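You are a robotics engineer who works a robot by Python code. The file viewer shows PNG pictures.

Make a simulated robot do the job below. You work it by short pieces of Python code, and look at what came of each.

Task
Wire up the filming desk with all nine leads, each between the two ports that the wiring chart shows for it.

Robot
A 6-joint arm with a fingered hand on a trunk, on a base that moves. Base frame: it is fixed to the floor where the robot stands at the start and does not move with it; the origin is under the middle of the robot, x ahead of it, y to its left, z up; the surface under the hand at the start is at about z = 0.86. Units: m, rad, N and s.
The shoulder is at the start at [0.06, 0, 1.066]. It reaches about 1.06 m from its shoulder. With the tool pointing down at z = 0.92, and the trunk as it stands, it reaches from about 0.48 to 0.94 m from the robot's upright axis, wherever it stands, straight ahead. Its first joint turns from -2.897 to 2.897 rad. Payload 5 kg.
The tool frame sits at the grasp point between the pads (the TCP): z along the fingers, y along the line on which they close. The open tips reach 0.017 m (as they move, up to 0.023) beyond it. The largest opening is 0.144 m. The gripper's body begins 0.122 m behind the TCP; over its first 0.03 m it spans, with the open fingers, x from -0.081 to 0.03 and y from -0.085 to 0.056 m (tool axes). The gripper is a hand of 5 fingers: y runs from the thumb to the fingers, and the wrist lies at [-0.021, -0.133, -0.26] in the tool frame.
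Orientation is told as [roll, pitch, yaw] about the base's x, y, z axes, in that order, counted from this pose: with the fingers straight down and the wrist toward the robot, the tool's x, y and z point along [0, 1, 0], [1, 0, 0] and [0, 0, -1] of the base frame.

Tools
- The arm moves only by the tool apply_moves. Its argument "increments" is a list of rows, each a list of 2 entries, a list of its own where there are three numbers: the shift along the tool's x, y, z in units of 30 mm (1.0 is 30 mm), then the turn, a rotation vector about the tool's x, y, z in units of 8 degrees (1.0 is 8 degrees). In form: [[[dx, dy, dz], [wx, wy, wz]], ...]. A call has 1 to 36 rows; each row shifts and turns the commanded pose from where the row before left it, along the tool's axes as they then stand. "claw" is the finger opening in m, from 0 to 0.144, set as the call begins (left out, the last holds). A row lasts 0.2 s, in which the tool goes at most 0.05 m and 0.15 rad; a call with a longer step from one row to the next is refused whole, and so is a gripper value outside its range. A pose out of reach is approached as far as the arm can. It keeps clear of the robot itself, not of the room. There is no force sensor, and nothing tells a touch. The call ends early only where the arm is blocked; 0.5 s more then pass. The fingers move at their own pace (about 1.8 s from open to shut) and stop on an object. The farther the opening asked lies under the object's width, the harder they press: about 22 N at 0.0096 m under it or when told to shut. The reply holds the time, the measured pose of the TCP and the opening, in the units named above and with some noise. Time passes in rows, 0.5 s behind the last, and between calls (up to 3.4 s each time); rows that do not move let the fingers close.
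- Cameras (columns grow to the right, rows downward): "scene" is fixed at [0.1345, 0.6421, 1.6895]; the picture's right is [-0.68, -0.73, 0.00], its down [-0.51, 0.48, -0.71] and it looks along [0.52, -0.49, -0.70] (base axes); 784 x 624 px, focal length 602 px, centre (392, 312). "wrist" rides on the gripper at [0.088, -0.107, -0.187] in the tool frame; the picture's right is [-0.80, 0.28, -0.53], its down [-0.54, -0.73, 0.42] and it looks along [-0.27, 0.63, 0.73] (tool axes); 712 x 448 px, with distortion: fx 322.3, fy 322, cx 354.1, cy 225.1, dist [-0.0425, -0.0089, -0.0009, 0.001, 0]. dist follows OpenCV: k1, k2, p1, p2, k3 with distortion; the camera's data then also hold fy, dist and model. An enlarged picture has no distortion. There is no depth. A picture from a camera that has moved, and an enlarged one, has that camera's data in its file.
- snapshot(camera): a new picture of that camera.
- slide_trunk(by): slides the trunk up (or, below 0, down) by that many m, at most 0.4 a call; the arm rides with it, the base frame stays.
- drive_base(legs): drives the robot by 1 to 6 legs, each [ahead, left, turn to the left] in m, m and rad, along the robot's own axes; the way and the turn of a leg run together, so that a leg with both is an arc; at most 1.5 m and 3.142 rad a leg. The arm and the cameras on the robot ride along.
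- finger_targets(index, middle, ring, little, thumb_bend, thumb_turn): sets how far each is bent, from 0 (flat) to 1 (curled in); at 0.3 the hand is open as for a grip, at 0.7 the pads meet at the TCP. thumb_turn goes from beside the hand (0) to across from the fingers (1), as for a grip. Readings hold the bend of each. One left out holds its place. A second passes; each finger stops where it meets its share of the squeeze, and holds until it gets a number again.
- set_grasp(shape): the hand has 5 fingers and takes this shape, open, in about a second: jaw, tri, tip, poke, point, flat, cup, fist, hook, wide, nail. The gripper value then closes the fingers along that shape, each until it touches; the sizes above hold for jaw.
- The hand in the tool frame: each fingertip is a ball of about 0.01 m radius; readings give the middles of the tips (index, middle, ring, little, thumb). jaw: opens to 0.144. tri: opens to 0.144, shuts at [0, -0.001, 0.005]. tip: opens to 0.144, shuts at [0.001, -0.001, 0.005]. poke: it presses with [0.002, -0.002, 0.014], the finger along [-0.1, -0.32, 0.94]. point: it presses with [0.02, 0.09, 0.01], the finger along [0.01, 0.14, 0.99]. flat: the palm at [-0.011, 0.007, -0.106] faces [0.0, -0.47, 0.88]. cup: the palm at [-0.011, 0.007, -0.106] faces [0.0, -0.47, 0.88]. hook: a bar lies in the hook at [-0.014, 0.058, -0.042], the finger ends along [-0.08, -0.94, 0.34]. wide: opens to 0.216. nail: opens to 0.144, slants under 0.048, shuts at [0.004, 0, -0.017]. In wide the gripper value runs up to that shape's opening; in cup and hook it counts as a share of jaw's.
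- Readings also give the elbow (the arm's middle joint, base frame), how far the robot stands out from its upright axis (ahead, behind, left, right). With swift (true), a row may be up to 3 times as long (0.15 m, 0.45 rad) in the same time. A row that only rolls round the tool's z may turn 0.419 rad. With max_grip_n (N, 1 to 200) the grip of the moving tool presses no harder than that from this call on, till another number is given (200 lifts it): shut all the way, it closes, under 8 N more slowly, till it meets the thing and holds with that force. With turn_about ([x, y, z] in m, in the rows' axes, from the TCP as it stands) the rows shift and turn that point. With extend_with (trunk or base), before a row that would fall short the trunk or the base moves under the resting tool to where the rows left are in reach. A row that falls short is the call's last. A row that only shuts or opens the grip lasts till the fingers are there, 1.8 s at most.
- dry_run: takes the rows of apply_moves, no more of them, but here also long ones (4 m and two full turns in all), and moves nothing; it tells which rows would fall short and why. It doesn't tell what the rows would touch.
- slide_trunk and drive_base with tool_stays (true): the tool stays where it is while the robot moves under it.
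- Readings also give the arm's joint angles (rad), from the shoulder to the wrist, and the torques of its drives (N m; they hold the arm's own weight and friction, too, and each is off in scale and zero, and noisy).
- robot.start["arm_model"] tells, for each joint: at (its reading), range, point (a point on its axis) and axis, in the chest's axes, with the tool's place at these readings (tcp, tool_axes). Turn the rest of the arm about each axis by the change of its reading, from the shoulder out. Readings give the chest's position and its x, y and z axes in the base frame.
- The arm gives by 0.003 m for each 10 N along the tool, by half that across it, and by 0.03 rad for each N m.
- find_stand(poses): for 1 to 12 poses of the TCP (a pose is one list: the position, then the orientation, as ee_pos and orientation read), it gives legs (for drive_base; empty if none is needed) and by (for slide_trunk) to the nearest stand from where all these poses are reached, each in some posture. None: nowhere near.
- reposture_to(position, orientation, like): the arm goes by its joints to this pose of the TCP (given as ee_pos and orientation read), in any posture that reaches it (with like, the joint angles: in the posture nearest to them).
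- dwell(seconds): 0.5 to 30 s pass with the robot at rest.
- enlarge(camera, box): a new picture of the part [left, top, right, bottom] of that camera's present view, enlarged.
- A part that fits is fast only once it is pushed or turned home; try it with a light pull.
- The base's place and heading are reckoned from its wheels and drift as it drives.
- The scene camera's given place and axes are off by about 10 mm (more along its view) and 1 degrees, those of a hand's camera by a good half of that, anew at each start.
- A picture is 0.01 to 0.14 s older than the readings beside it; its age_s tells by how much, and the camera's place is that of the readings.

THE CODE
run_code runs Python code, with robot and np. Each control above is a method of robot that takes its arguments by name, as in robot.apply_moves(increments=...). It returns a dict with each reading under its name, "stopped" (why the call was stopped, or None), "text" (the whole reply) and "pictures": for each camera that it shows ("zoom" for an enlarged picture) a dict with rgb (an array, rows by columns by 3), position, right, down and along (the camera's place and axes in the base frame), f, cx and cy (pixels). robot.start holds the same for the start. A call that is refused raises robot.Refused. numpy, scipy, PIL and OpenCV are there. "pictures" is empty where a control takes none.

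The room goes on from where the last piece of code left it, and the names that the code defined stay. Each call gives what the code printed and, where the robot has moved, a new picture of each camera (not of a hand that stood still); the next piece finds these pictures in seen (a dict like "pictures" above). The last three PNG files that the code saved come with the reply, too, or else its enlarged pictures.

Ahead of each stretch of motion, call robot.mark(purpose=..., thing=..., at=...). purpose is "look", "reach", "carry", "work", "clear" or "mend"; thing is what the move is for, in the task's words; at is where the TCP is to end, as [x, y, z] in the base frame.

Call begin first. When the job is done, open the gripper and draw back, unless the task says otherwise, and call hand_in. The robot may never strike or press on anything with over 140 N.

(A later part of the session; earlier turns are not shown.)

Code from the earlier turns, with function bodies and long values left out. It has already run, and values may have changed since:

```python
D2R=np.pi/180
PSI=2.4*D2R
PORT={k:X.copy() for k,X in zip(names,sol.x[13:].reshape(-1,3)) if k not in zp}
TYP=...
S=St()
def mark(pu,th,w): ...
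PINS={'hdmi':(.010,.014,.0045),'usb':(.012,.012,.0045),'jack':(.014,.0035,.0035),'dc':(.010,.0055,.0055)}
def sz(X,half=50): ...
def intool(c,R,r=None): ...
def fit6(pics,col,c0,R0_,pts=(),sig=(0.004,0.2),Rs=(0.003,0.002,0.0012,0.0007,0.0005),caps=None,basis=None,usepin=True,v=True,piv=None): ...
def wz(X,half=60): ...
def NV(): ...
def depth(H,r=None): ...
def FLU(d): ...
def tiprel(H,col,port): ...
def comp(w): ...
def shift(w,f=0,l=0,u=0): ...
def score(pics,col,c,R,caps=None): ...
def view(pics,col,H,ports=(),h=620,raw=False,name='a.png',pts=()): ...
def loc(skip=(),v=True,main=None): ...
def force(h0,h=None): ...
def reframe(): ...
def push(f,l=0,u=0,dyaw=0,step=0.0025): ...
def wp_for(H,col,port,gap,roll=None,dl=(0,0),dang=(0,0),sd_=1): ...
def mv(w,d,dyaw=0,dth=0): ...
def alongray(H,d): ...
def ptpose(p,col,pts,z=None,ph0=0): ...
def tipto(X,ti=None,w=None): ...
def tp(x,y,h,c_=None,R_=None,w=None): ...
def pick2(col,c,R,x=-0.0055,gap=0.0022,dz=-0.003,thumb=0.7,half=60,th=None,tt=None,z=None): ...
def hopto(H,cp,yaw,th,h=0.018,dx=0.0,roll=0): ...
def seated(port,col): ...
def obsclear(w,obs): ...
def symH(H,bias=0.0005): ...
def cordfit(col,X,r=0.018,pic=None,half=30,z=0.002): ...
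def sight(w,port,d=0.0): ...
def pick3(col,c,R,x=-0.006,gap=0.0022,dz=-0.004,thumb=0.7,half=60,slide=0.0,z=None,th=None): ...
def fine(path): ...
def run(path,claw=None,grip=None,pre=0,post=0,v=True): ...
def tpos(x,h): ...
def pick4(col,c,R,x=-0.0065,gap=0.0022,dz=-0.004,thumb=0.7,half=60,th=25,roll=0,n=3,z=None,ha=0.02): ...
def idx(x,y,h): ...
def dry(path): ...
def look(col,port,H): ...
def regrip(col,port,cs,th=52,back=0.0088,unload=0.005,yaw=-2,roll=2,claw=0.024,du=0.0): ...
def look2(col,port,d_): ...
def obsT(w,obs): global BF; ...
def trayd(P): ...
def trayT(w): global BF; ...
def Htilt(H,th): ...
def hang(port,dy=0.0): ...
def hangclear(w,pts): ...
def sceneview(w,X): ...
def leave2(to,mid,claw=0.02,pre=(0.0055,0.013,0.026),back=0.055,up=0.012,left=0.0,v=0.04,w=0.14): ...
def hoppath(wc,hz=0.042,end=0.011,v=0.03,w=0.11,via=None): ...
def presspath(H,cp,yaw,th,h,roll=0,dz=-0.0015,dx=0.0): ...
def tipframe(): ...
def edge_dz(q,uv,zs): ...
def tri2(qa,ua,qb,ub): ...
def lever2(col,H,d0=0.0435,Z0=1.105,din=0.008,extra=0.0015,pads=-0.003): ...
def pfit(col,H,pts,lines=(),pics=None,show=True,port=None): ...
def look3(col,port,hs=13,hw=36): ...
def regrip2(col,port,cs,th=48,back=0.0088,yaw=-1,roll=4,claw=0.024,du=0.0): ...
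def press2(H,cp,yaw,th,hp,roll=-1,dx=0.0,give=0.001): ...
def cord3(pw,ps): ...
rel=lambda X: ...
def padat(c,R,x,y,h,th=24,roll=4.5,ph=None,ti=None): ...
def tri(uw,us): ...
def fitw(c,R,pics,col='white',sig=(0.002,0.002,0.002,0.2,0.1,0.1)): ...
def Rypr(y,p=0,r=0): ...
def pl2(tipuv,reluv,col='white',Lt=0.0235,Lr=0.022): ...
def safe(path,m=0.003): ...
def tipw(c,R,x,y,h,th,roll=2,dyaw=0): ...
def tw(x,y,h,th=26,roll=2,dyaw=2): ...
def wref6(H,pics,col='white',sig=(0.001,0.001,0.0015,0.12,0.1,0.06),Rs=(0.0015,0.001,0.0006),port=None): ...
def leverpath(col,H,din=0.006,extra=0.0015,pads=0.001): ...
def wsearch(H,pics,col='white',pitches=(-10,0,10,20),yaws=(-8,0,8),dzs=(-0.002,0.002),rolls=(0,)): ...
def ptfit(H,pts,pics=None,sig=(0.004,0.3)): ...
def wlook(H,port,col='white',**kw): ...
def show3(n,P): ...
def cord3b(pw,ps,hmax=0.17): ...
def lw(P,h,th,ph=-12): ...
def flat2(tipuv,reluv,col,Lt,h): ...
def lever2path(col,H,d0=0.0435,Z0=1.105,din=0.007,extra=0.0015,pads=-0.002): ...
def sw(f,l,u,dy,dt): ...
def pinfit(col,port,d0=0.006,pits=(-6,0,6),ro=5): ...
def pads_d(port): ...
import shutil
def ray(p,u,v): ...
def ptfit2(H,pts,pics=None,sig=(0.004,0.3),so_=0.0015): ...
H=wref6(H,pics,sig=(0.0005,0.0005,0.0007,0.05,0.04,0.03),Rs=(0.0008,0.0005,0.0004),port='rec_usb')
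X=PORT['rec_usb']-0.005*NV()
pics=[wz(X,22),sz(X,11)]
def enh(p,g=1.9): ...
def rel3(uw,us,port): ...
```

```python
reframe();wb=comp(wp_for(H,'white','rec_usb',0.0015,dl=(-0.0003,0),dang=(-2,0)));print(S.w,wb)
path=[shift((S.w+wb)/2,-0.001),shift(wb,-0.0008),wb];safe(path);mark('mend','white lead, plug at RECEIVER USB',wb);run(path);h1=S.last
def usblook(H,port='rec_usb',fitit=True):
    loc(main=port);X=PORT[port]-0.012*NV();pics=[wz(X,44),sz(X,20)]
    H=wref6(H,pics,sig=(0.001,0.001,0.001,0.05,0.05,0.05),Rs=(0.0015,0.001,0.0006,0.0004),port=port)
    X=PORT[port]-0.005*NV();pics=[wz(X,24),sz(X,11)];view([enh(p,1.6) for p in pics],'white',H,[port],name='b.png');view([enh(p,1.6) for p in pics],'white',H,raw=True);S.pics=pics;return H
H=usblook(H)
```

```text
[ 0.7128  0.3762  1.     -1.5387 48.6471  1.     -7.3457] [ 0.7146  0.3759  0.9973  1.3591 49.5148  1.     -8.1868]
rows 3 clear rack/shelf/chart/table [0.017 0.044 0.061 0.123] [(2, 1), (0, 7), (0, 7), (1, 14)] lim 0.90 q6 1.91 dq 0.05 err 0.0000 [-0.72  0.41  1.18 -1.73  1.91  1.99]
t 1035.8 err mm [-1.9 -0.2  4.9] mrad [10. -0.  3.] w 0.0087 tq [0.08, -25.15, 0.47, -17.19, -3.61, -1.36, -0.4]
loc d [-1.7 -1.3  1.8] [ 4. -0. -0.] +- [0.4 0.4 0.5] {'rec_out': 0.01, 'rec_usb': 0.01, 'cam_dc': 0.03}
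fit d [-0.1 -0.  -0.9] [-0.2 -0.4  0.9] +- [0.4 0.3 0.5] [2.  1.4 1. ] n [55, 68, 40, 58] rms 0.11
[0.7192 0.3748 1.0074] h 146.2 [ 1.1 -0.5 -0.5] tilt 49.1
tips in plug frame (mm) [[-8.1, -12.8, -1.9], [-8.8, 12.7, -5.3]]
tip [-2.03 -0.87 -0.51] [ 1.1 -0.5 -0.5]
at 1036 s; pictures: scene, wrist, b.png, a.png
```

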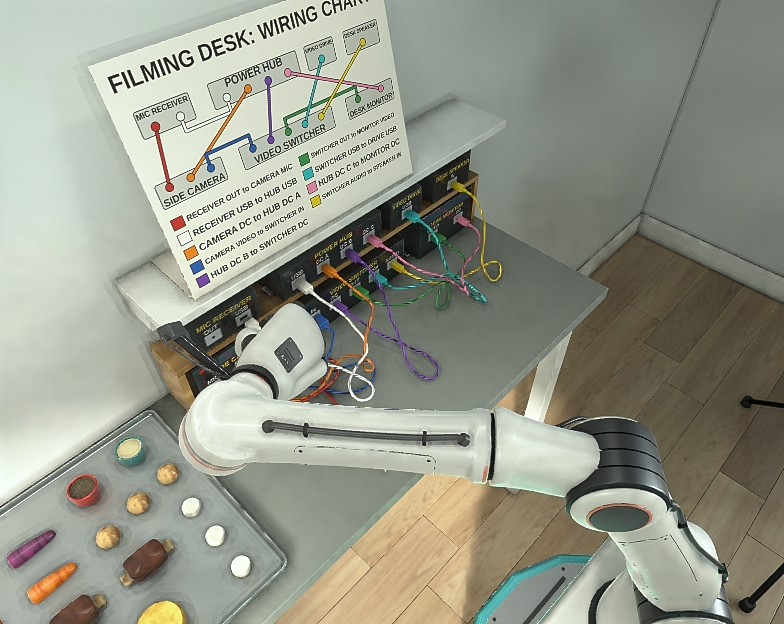

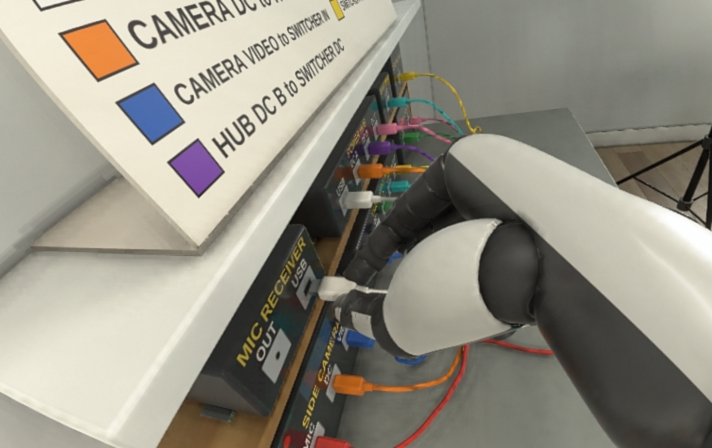

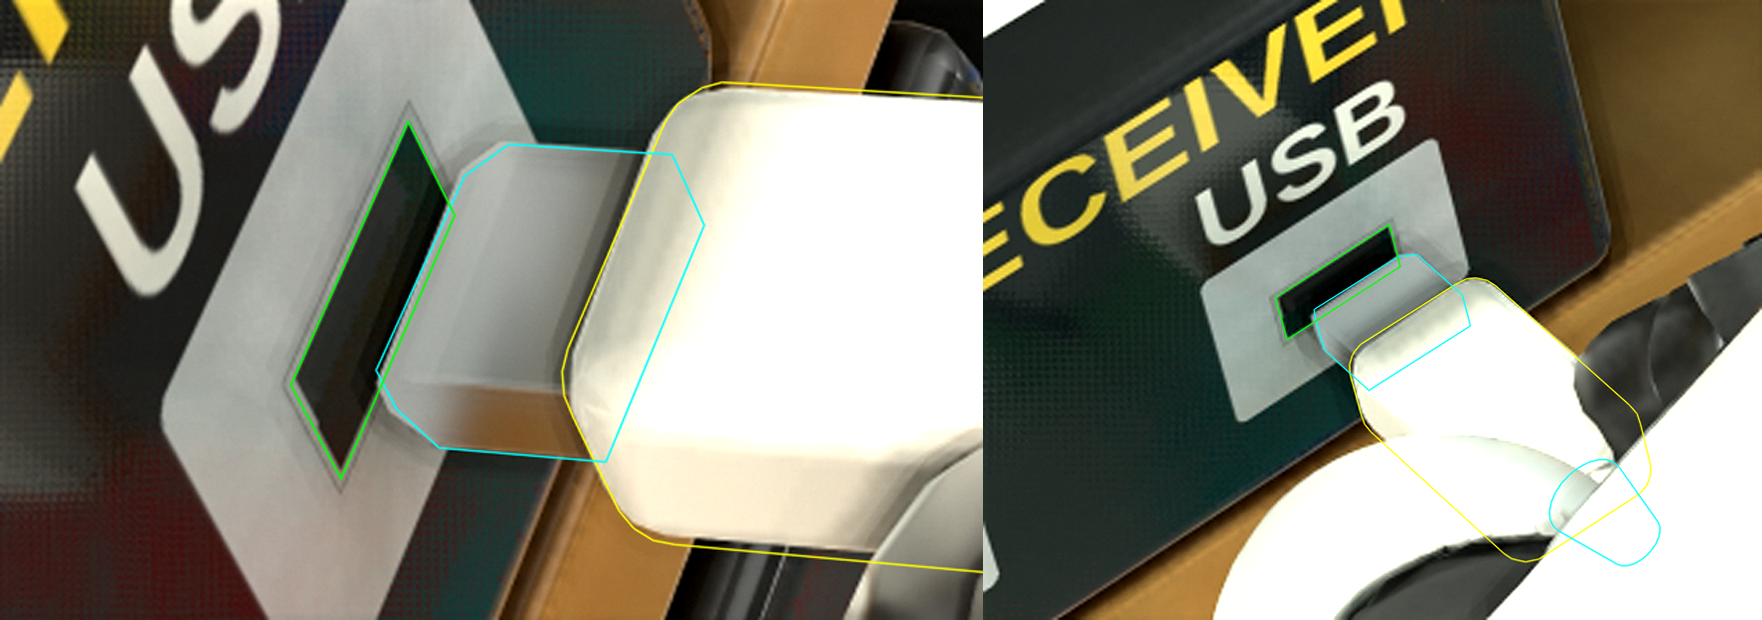

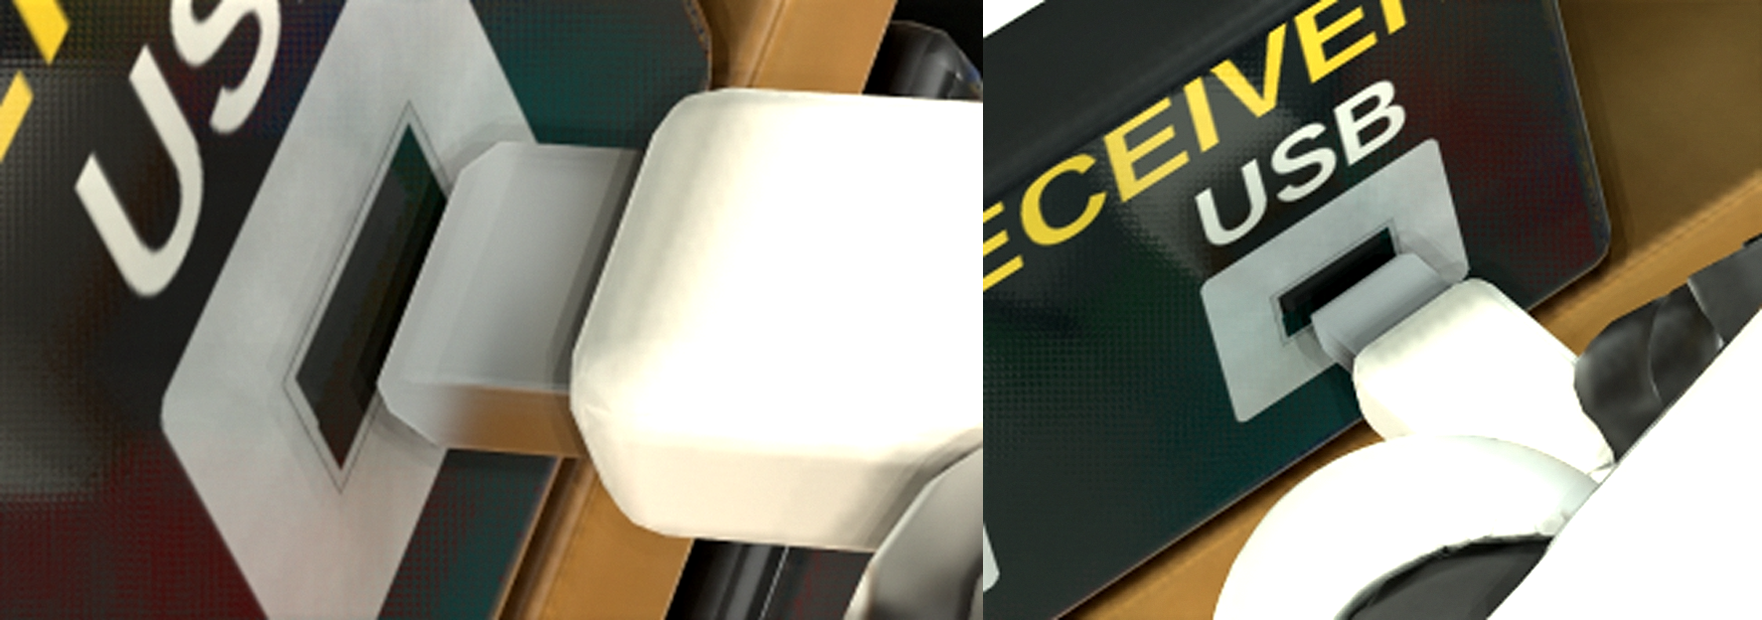

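```python
print('pin R',rel3((460,173),(1403,255),'rec_usb'),'pin L',rel3((378,380),(1311,317),'rec_usb'))
mark('work','white lead, plug into RECEIVER USB',shift(S.w,0.012))
w0=S.w.copy();path=[shift(w0,0.0012,0.0002,0.0003),shift(w0,0.0024,0.0003,0.0005),shift(w0,0.0036,0.0003,0.0005)]
run(path);print(force(h1)[0]);H=usblook(H)
```

```text
pin R (array([-1.31, -6.75, -0.23]), np.float64(0.08)) pin L (array([-2.47,  4.89,  0.86]), np.float64(0.17))
t 1036.6 err mm [-3.9 -0.7  5. ] mrad [12. -0.  3.] w 0.0087 tq [0.31, -25.71, 0.58, -17.03, -3.66, -1.86, -0.19]
[2.1 0.5 0.1]
loc d [-0.3 -0.7  1.7] [ 3.  1. -3.] +- [0.2 0.2 0.3] {'rec_out': 0.01, 'rec_usb': 0.0, 'cam_dc': 0.02, 'hub_usb': 0.01}
fit d [ 0.  -0.2 -0.4] [ 0.3 -1.5  0.7] +- [0.4 0.3 0.5] [2.  1.4 1.1] n [56, 69, 31, 62] rms 0.1
[0.7223 0.375  1.0075] h 146.3 [ 1.6 -2.  -0.1] tilt 47.5
tips in plug frame (mm) [[-8.3, -12.5, -1.2], [-9.0, 12.6, -5.5]]
tip [ 1.04 -0.5   0.17] [ 1.6 -2.  -0.1]
at 1037 s; pictures: scene, wrist, b.png, a.png
```

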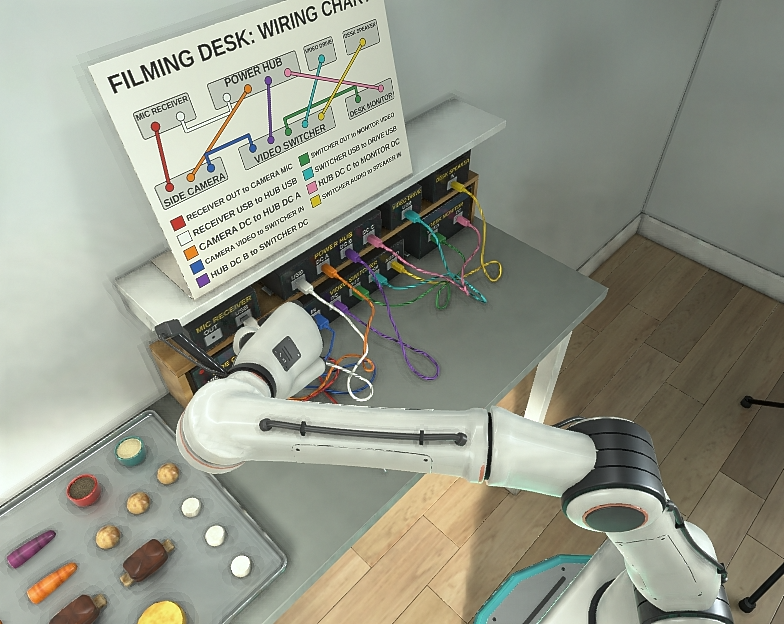

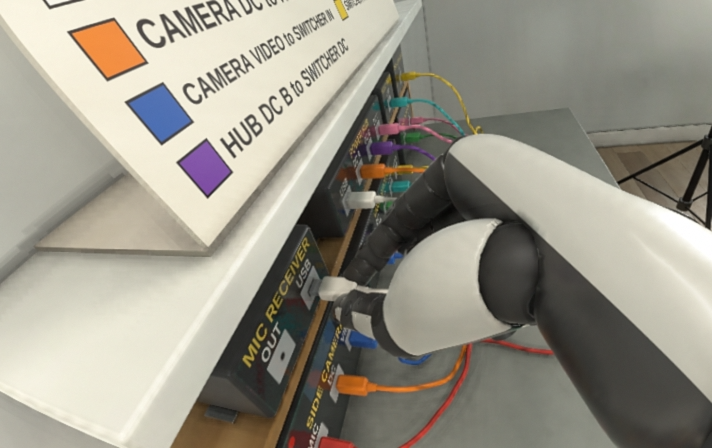

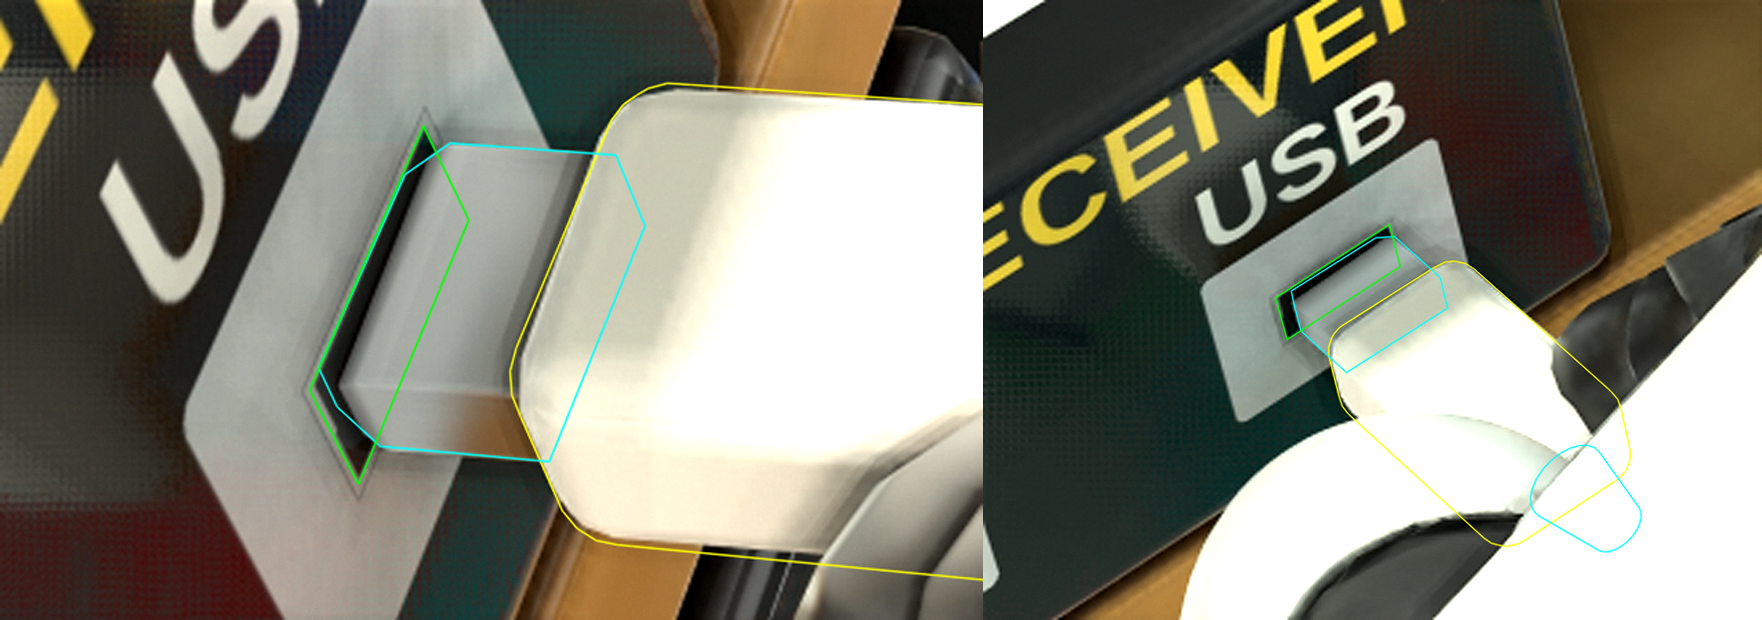

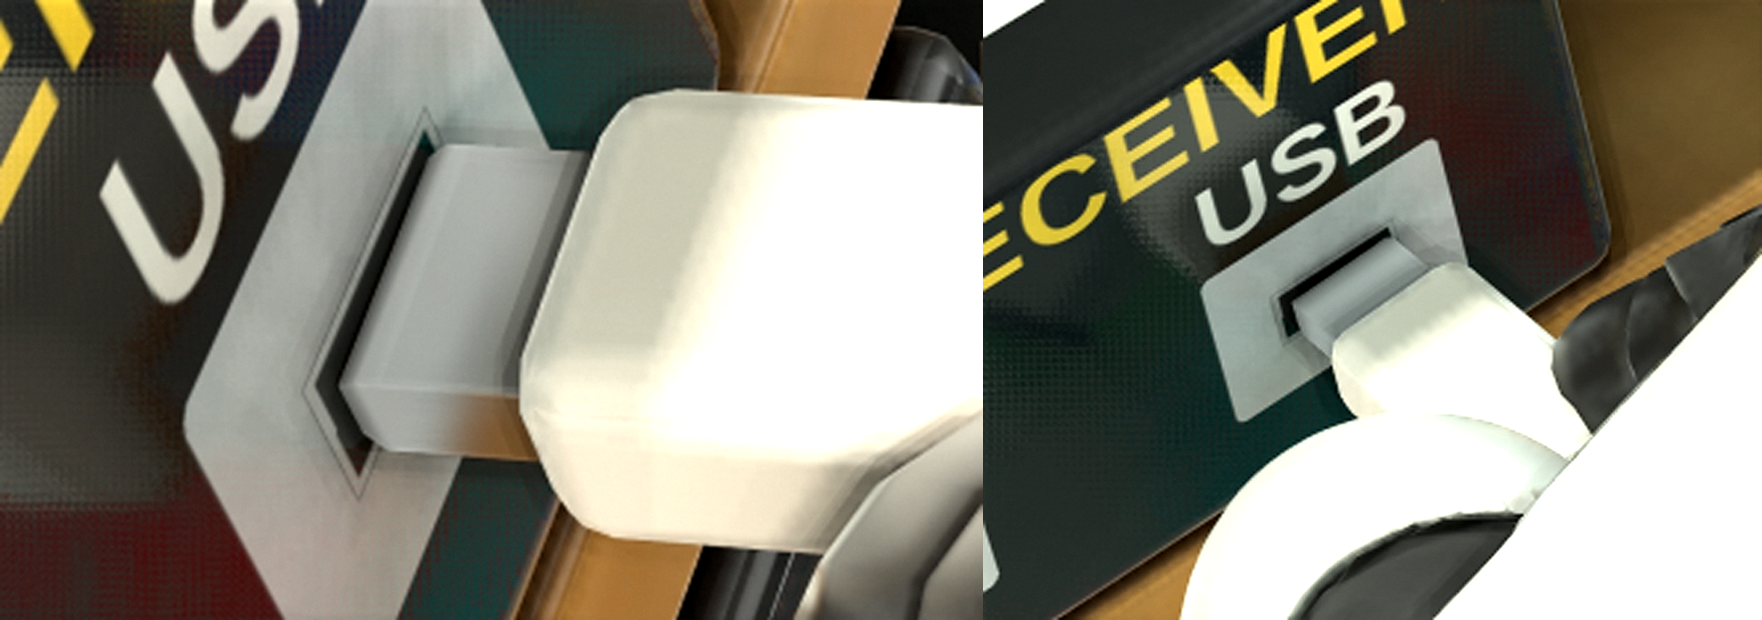

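```python
push(0.004,-0.0002,0.0002,step=0.0014);H=usblook(H)
```

```text
t 1037.5 err mm [-5.8 -1.9  6.1] mrad [14.  1.  2.] w 0.0088 tq [0.16, -25.08, 1.19, -17.05, -4.08, -2.7, -0.29]
force F,L,U [6.  1.6 0.4] [-0.1 -0.9  0.7  0.9 -0.  -0.1 -0. ]
loc d [0.  0.3 0.8] [ 1. -0. -3.] +- [0.2 0.2 0.3] {'rec_out': 0.05, 'rec_usb': 0.01, 'cam_dc': 0.0, 'hub_usb': 0.02}
fit d [-1.  -0.  -0.3] [-0.2  2.5  0.5] +- [0.4 0.3 0.5] [2.1 1.5 1.1] n [56, 67, 27, 60] rms 0.12
[0.7237 0.3748 1.0076] h 146.3 [ 2.1  0.6 -0.3] tilt 50.0
tips in plug frame (mm) [[-7.3, -13.5, -1.3], [-9.7, 13.1, -6.5]]
tip [ 2.43 -0.63 -0.82] [ 2.1  0.6 -0.3]
at 1037 s; pictures: scene, wrist, b.png, a.png
```

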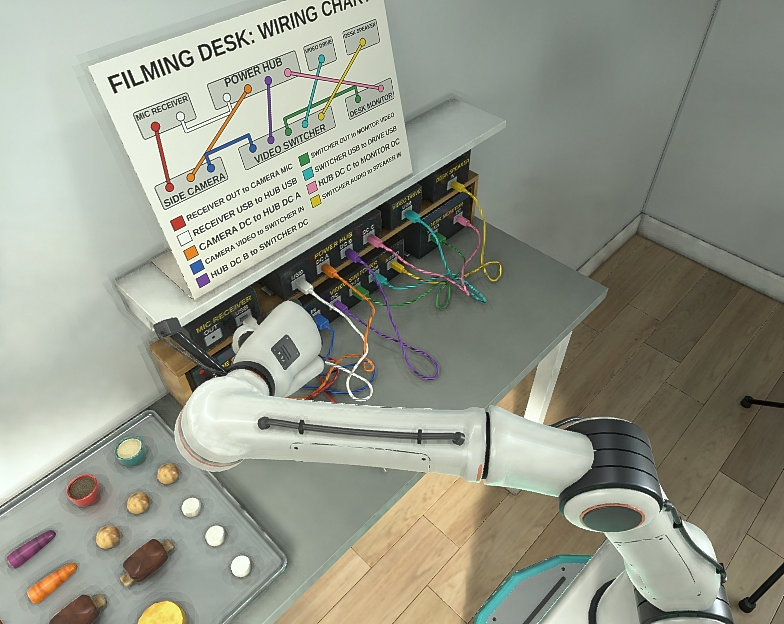

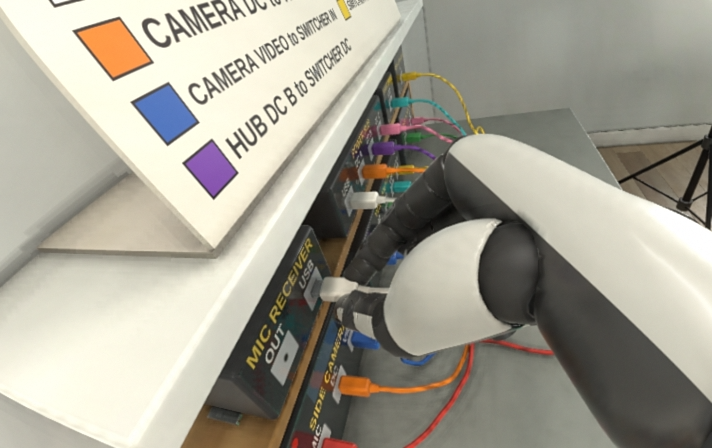

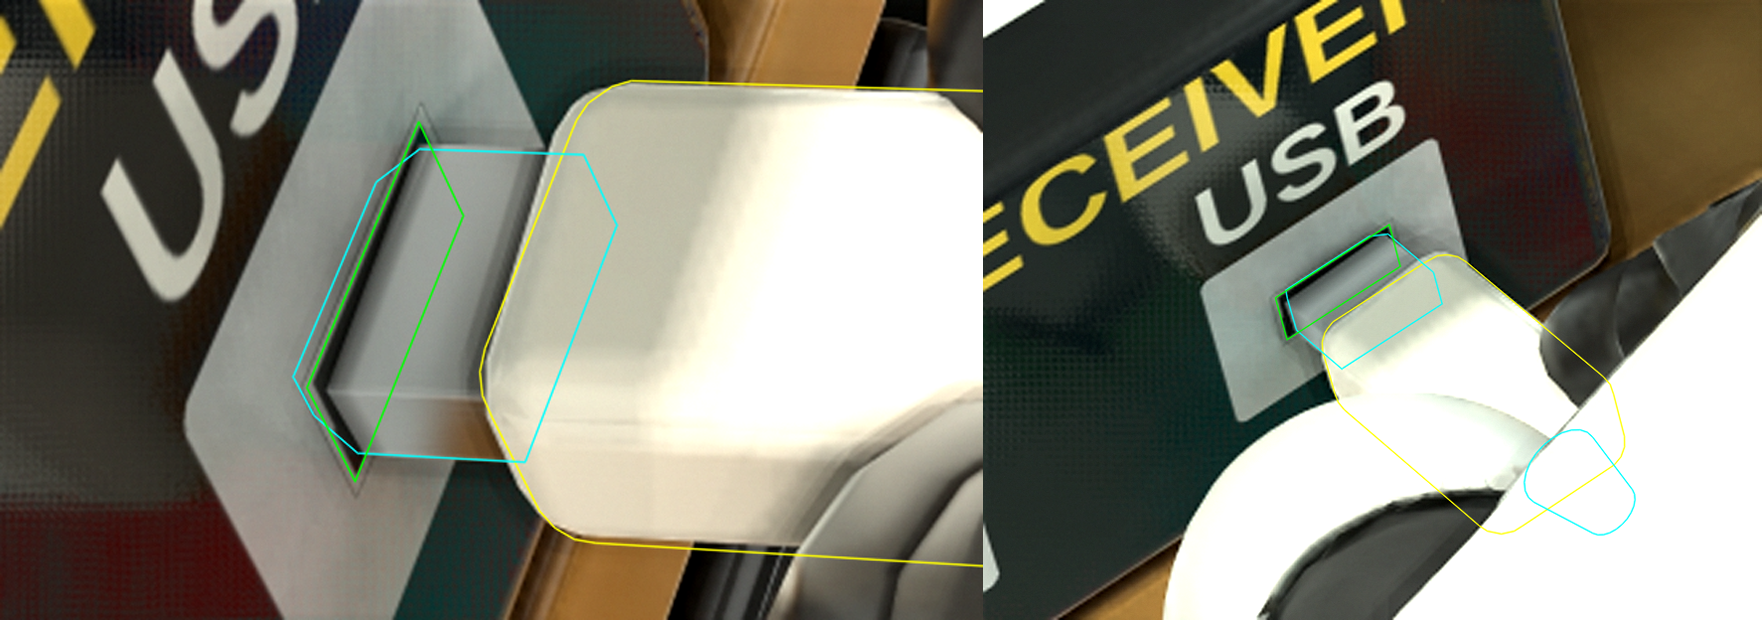

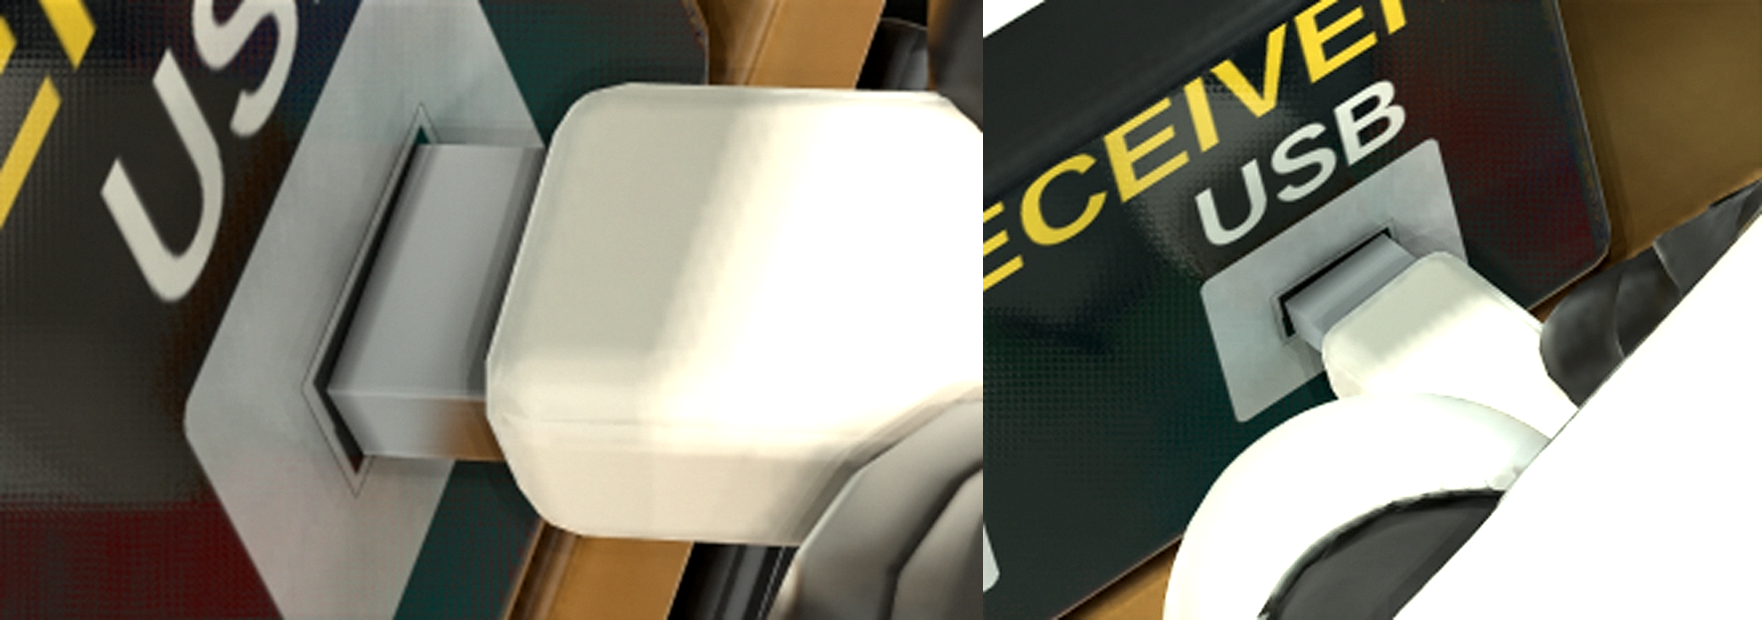

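```python
push(0.0065,0.0,0.0003,step=0.0017);H=wlook(H,'rec_usb')
```

```text
t 1038.5 err mm [-9.5 -0.3  7. ] mrad [16.  2. -3.] w 0.0104 tq [-0.21, -23.42, 0.93, -17.69, -4.61, -4.18, -0.15]
force F,L,U [13.1  3.8  0.8] [-0.4 -0.4  0.5  1.1 -0.1 -0.  -0. ]
tips in plug frame (mm) [[-6.6, -15.5, 0.4], [-11.3, 10.3, -5.0]]
tip [ 5.06 -2.62  0.33] [-2.2 -1.3  0.4] tilt 48.6
at 1039 s; pictures: scene, wrist, a.png
```

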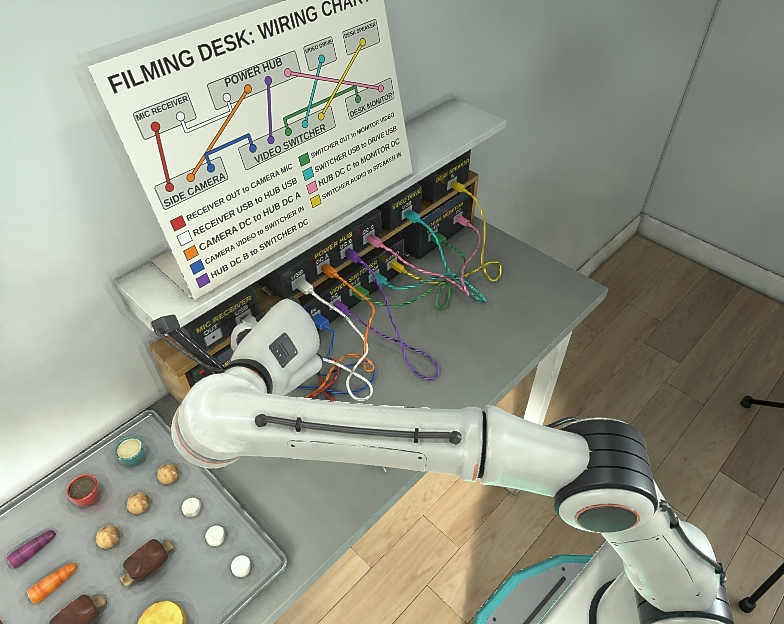

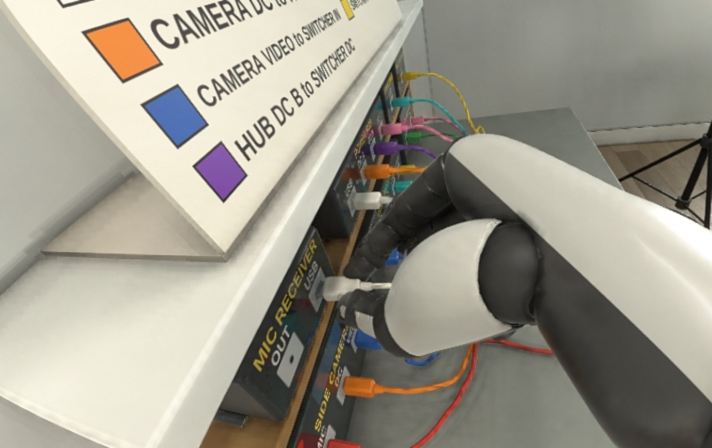

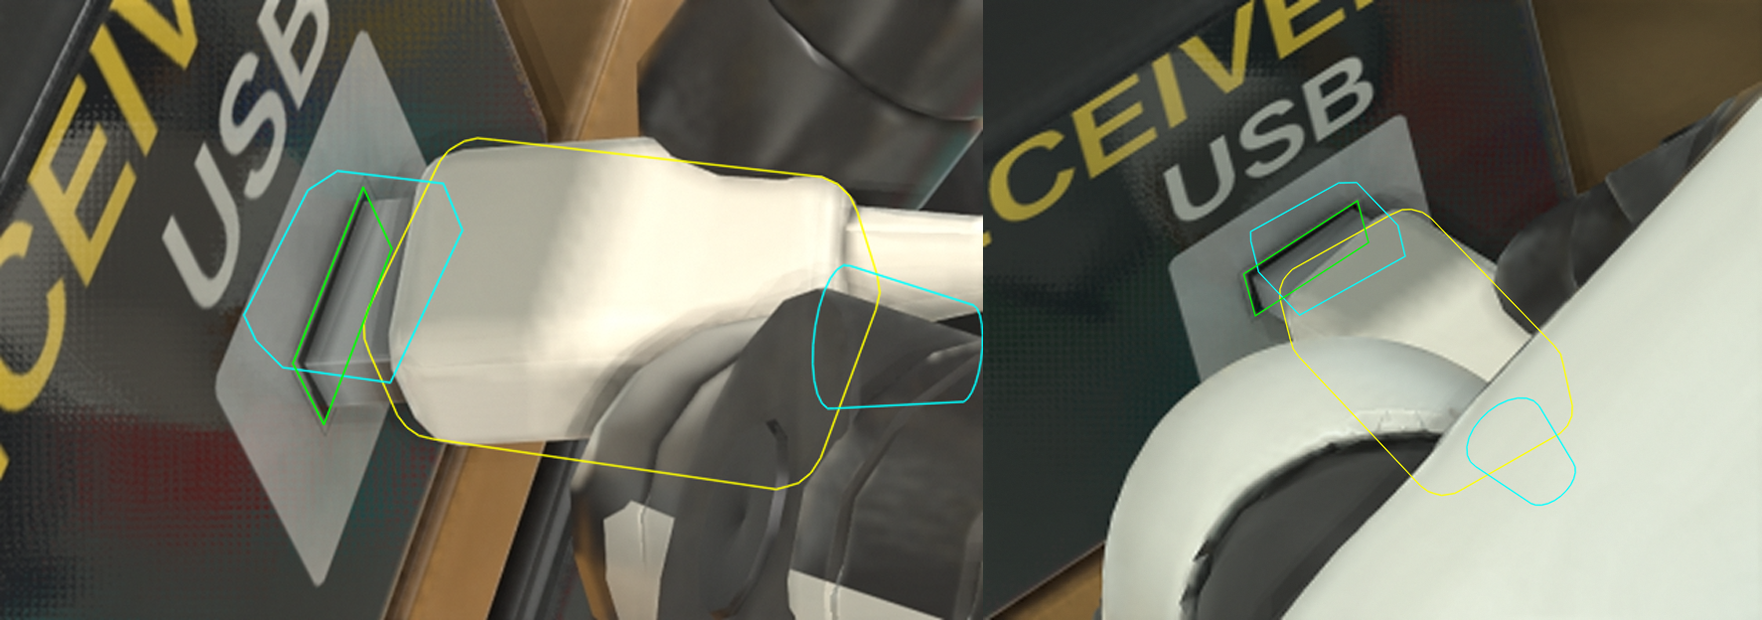

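```python
def pinfit2(col,port,d0=(0.005,),pits=(-5,0,5),yaws=(0,6),ro=0):
    loc(main=port,v=False);X=PORT[port]-0.018*NV();pics=[wz(X,46),sz(X,22)];out=[];Lt=0.014+PINS[TYP[col]][0]
    for pit in pits:
      for dy in yaws:
       for d_ in d0:
        R=Rypr(PSI/D2R+dy,pit,ro);L=Lt-d_;c=PORT[port]-L*R[:,0]
        c,R=fit6(pics[:1],col,c,R,sig=(0.002,0.0003,0.0003,0.04,0.12,0.1),piv=np.array([L,0,0]),usepin=False,v=False,Rs=(0.0015,0.001,0.0006,0.0004));out.append((score(pics[:1],col,c,R),intool(c,R)))
    out.sort(key=lambda o:-o[0])
    for sc,h in out[:3]: print('%.2f'%sc,*tiprel(h,col,port),end=' ');depth(h)
    view(pics,col,out[0][1],[port]);return out[0][1]
H=pinfit2('white','rec_usb',d0=(0.0045,))
```

```text
0.48 [4.6  0.7  0.33] [12.  -3.6  0.2] tips in plug frame (mm) [[-9.6, -11.0, 1.8], [-8.0, 15.1, -3.8]]
0.42 [5.46 0.12 0.49] [ 4.6 -4.4 -0.3] tips in plug frame (mm) [[-8.7, -14.6, 1.9], [-10.6, 11.6, -3.2]]
0.41 [4.46 0.57 0.13] [10.4 -1.5  0.5] tips in plug frame (mm) [[-9.1, -11.8, 0.8], [-8.1, 14.3, -4.8]]
at 1039 s; pictures: a.png
```

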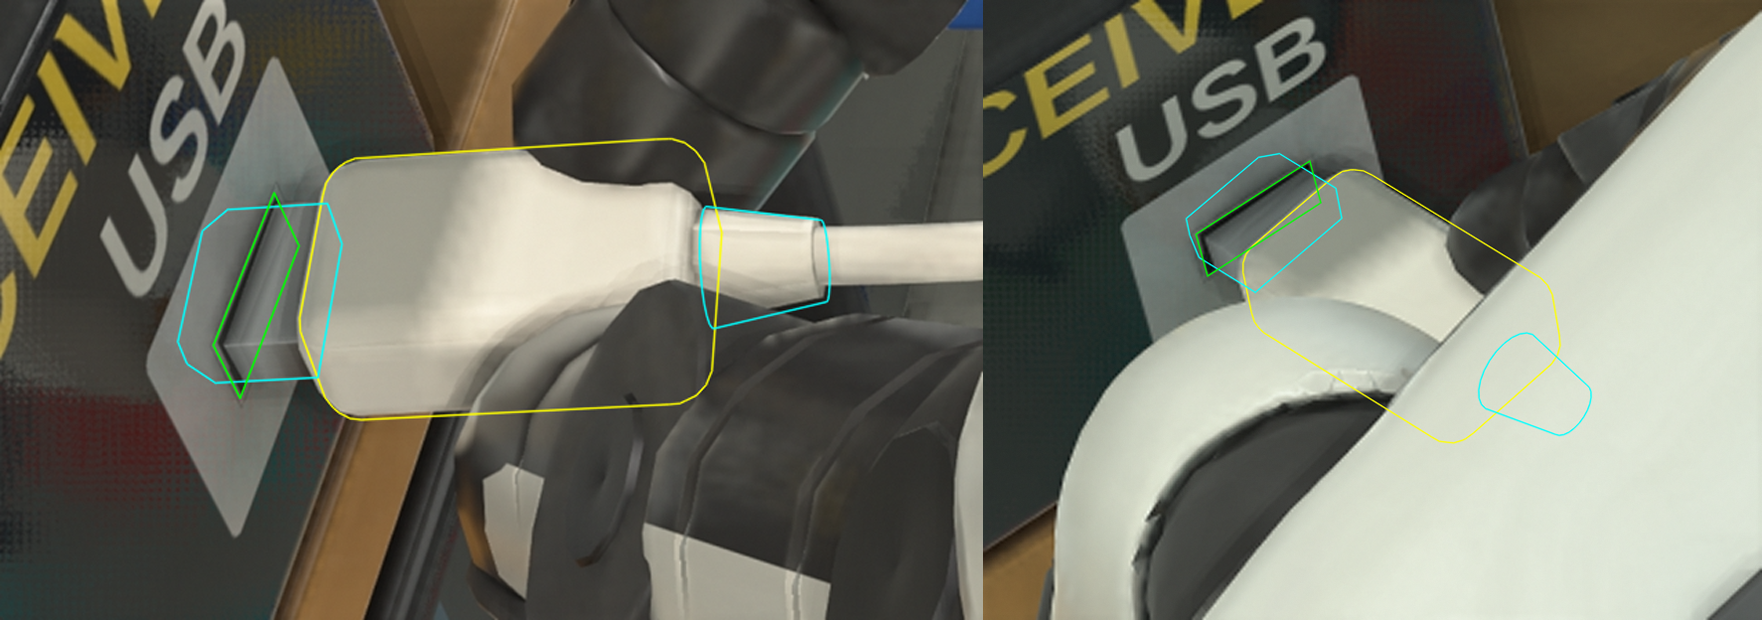

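```python
w0=S.w.copy()
def sw(f,l,u,dy,dt=0): w=shift(w0,f,l,u);w[3]+=dy;w[4]+=dt;return w
path=[sw(-0.0005,0.001,0,-1),sw(-0.0005,0.002,0.0002,-2),sw(0,0.003,0.0004,-3)];safe(path,0.002);run(path);print(force(h1)[0])
H=pinfit2('white','rec_usb',d0=(0.005,0.008),yaws=(0,5))
```

```text
rows 3 clear rack/shelf/chart/table [0.003 0.029 0.048 0.124] [(2, 1), (2, 7), (2, 7), (0, 14)] lim 0.86 q6 1.94 dq 0.05 err 0.0000 [-0.71  0.52  1.02 -1.78  2.    1.92]
t 1039.6 err mm [-7.4 -1.7  6.1] mrad [19. -1.  0.] w 0.0109 tq [-0.67, -24.7, 0.86, -17.45, -4.29, -4.17, -0.09]
[12.1  4.7  1.1]
0.57 [4.98 0.52 0.48] [ 8.8 -5.3  0.3] tips in plug frame (mm) [[-8.9, -11.0, 2.3], [-7.1, 15.7, -3.0]]
0.48 [4.95 0.42 0.28] [ 7.4 -3.4  0.5] tips in plug frame (mm) [[-8.7, -11.6, 1.4], [-7.3, 15.0, -3.9]]
0.40 [4.79 0.25 0.1 ] [ 5.6 -1.2  0.4] tips in plug frame (mm) [[-8.1, -12.5, 0.4], [-7.4, 14.2, -4.9]]
at 1040 s; pictures: scene, wrist, a.png
```

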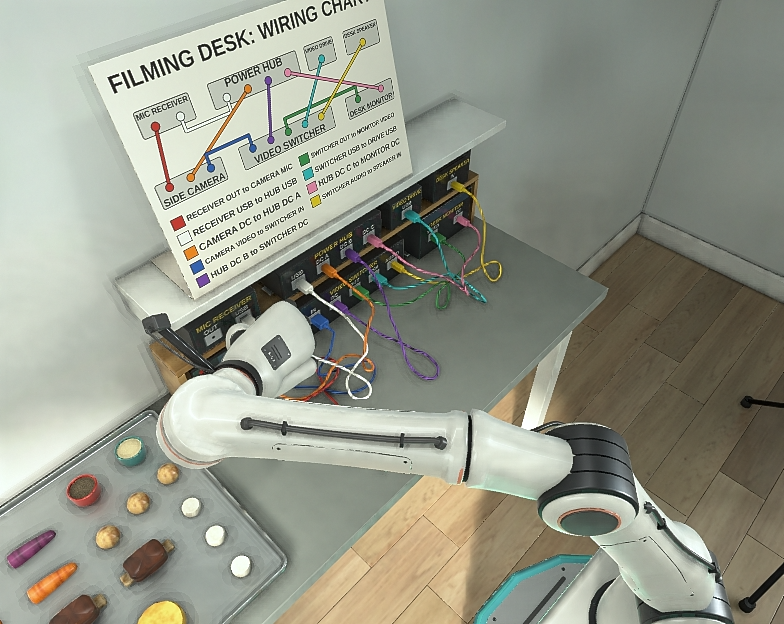

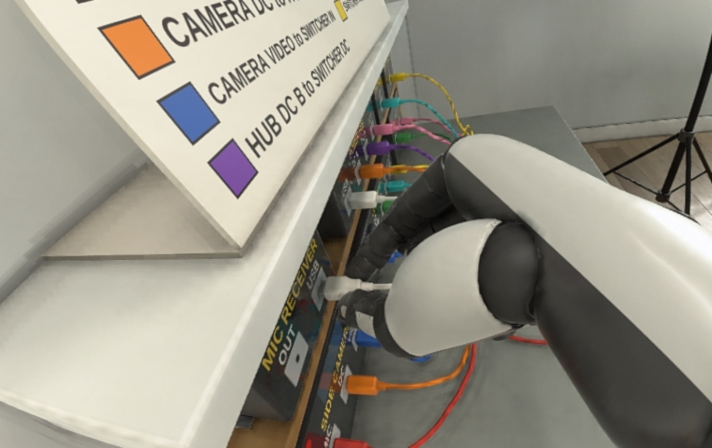

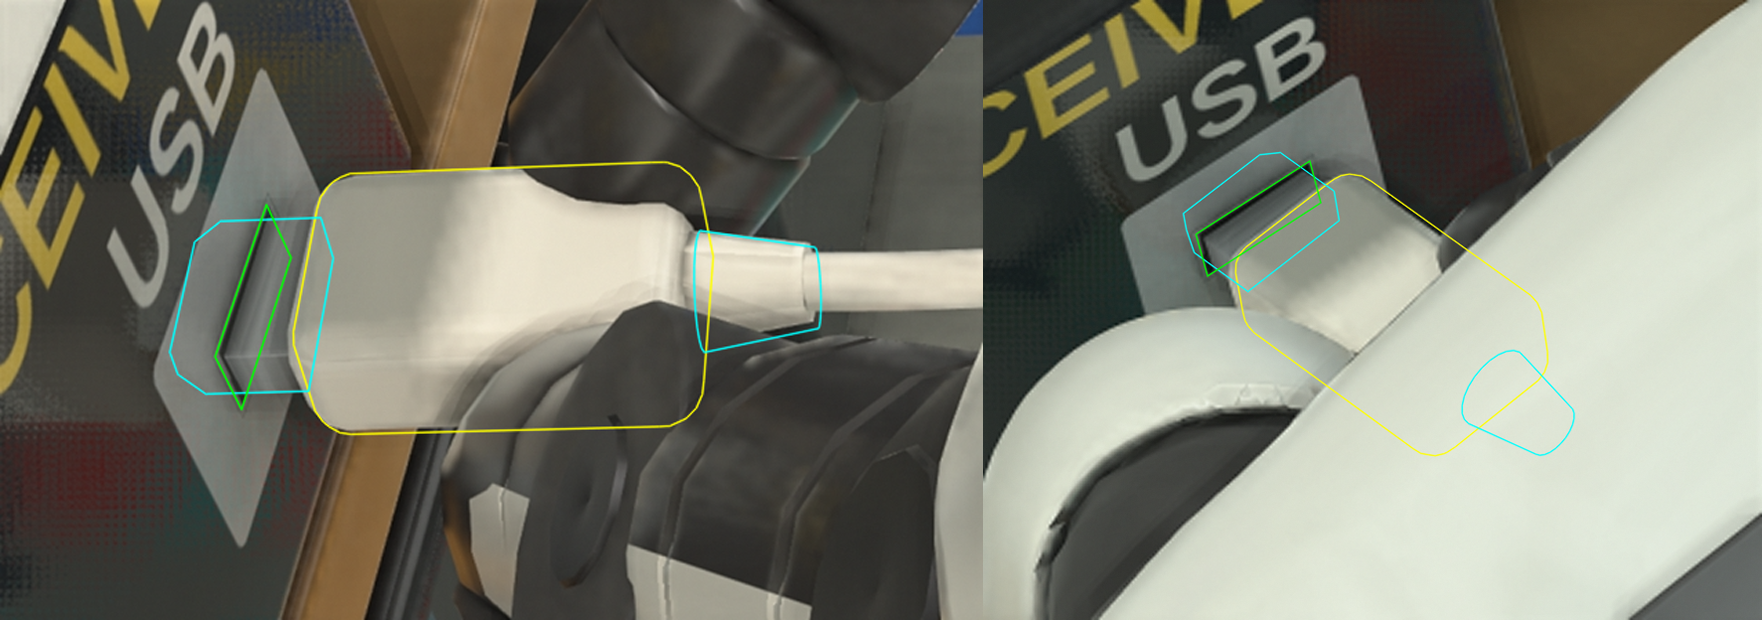

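```python
push(0.005,0.0015,0.0004,dyaw=-0.5,step=0.0017)
H=pinfit2('white','rec_usb',d0=(0.006,0.009),yaws=(0,5))
```

```text
t 1040.4 err mm [-8.1 -0.3  6.5] mrad [15. -1.  2.] w 0.0108 tq [0.74, -24.74, 0.57, -18.48, -4.83, -4.73, -0.06]
force F,L,U [15.1  3.8  2.1] [ 0.1 -1.2  0.1  0.8  0.1 -0.1  0. ]
0.49 [9.49 0.57 1.19] [ 5.9 -7.2  0.7] tips in plug frame (mm) [[-9.2, -10.4, 3.2], [-7.8, 16.6, -1.4]]
0.46 [9.5  0.34 0.73] [ 4.4 -4.7  0.7] tips in plug frame (mm) [[-8.9, -11.1, 2.2], [-8.1, 16.0, -2.2]]
0.45 [6.86 0.46 0.8 ] [ 6.  -7.   0.4] tips in plug frame (mm) [[-6.5, -10.4, 3.1], [-5.1, 16.6, -1.4]]
at 1040 s; pictures: scene, wrist, a.png
```

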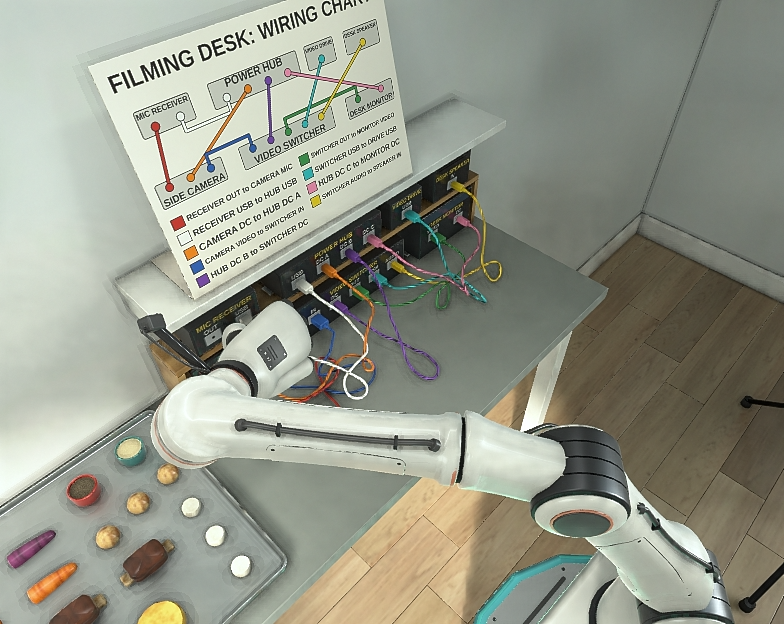

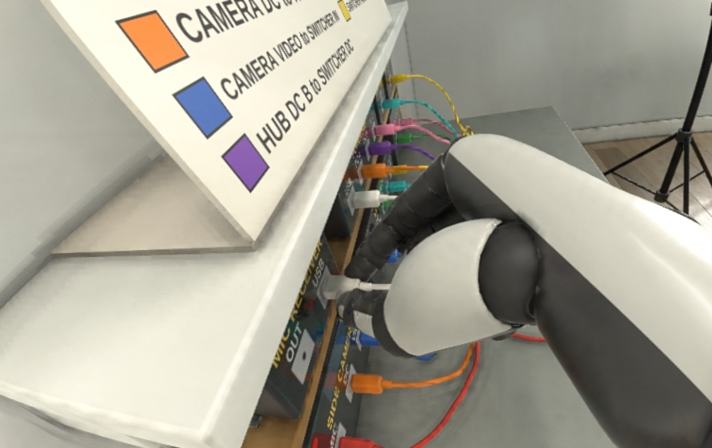

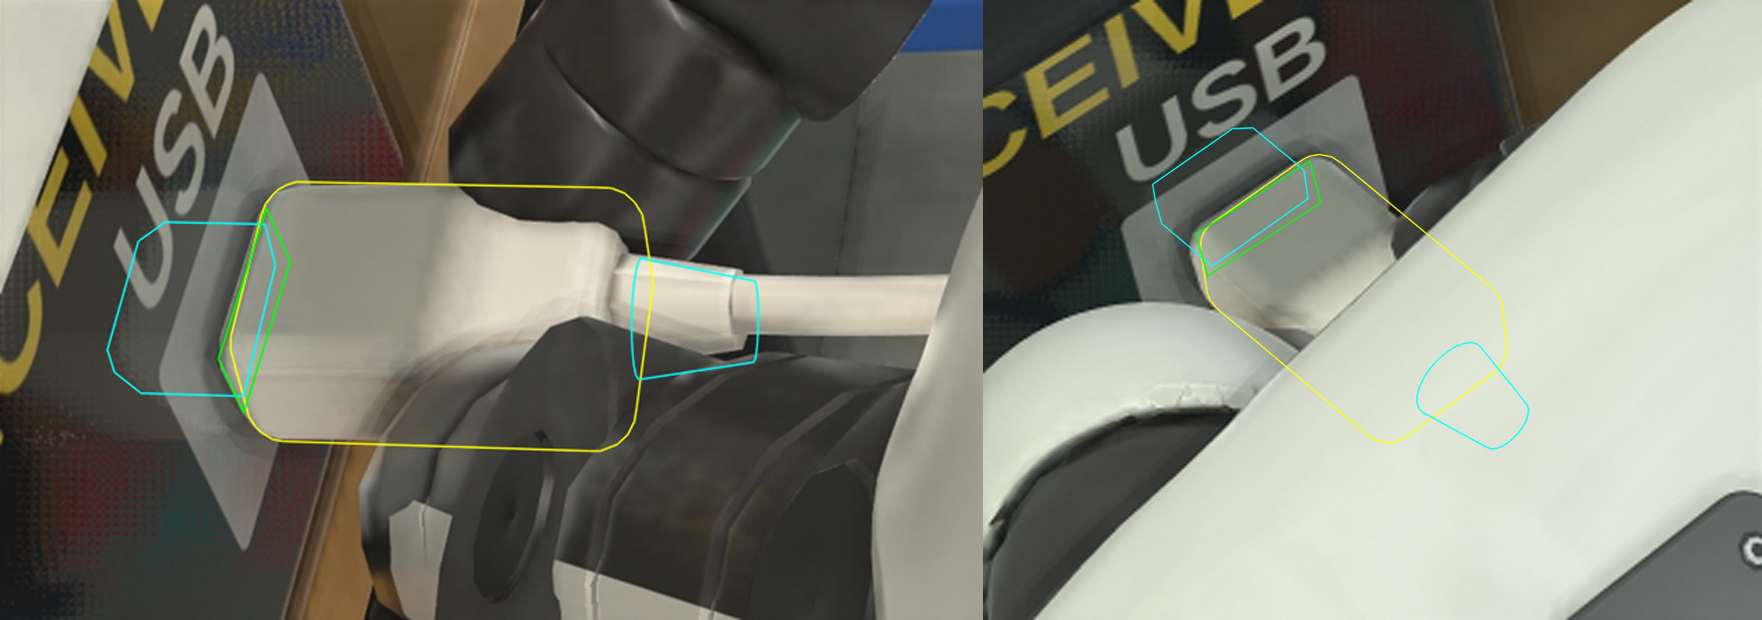

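```python
Hs=look2('white','rec_usb',0.0095);shutil.copy('a.png','c.png')
mark('work','white lead, light test pull',shift(S.w,-0.0115))
push(-0.0115,-0.001,0,step=0.003)
Hs=look2('white','rec_usb',0.0095)
```

```text
tips in plug frame (mm) [[-8.6, -11.9, 0.2], [-8.4, 15.3, -3.9]]
t 1041.6 err mm [-1.3  0.2  5.5] mrad [ 9. -3. 12.] w 0.0101 tq [-1.24, -28.53, 0.9, -16.37, -3.08, -0.79, -0.36]
force F,L,U [-5.2  1.   0.8] [ 0.4 -2.2  0.4  0.9  0.2 -0.1  0.1]
tips in plug frame (mm) [[-9.4, -10.5, -0.1], [-9.0, 15.6, -4.0]]
at 1042 s; pictures: scene, wrist, c.png, a.png, b.png
```

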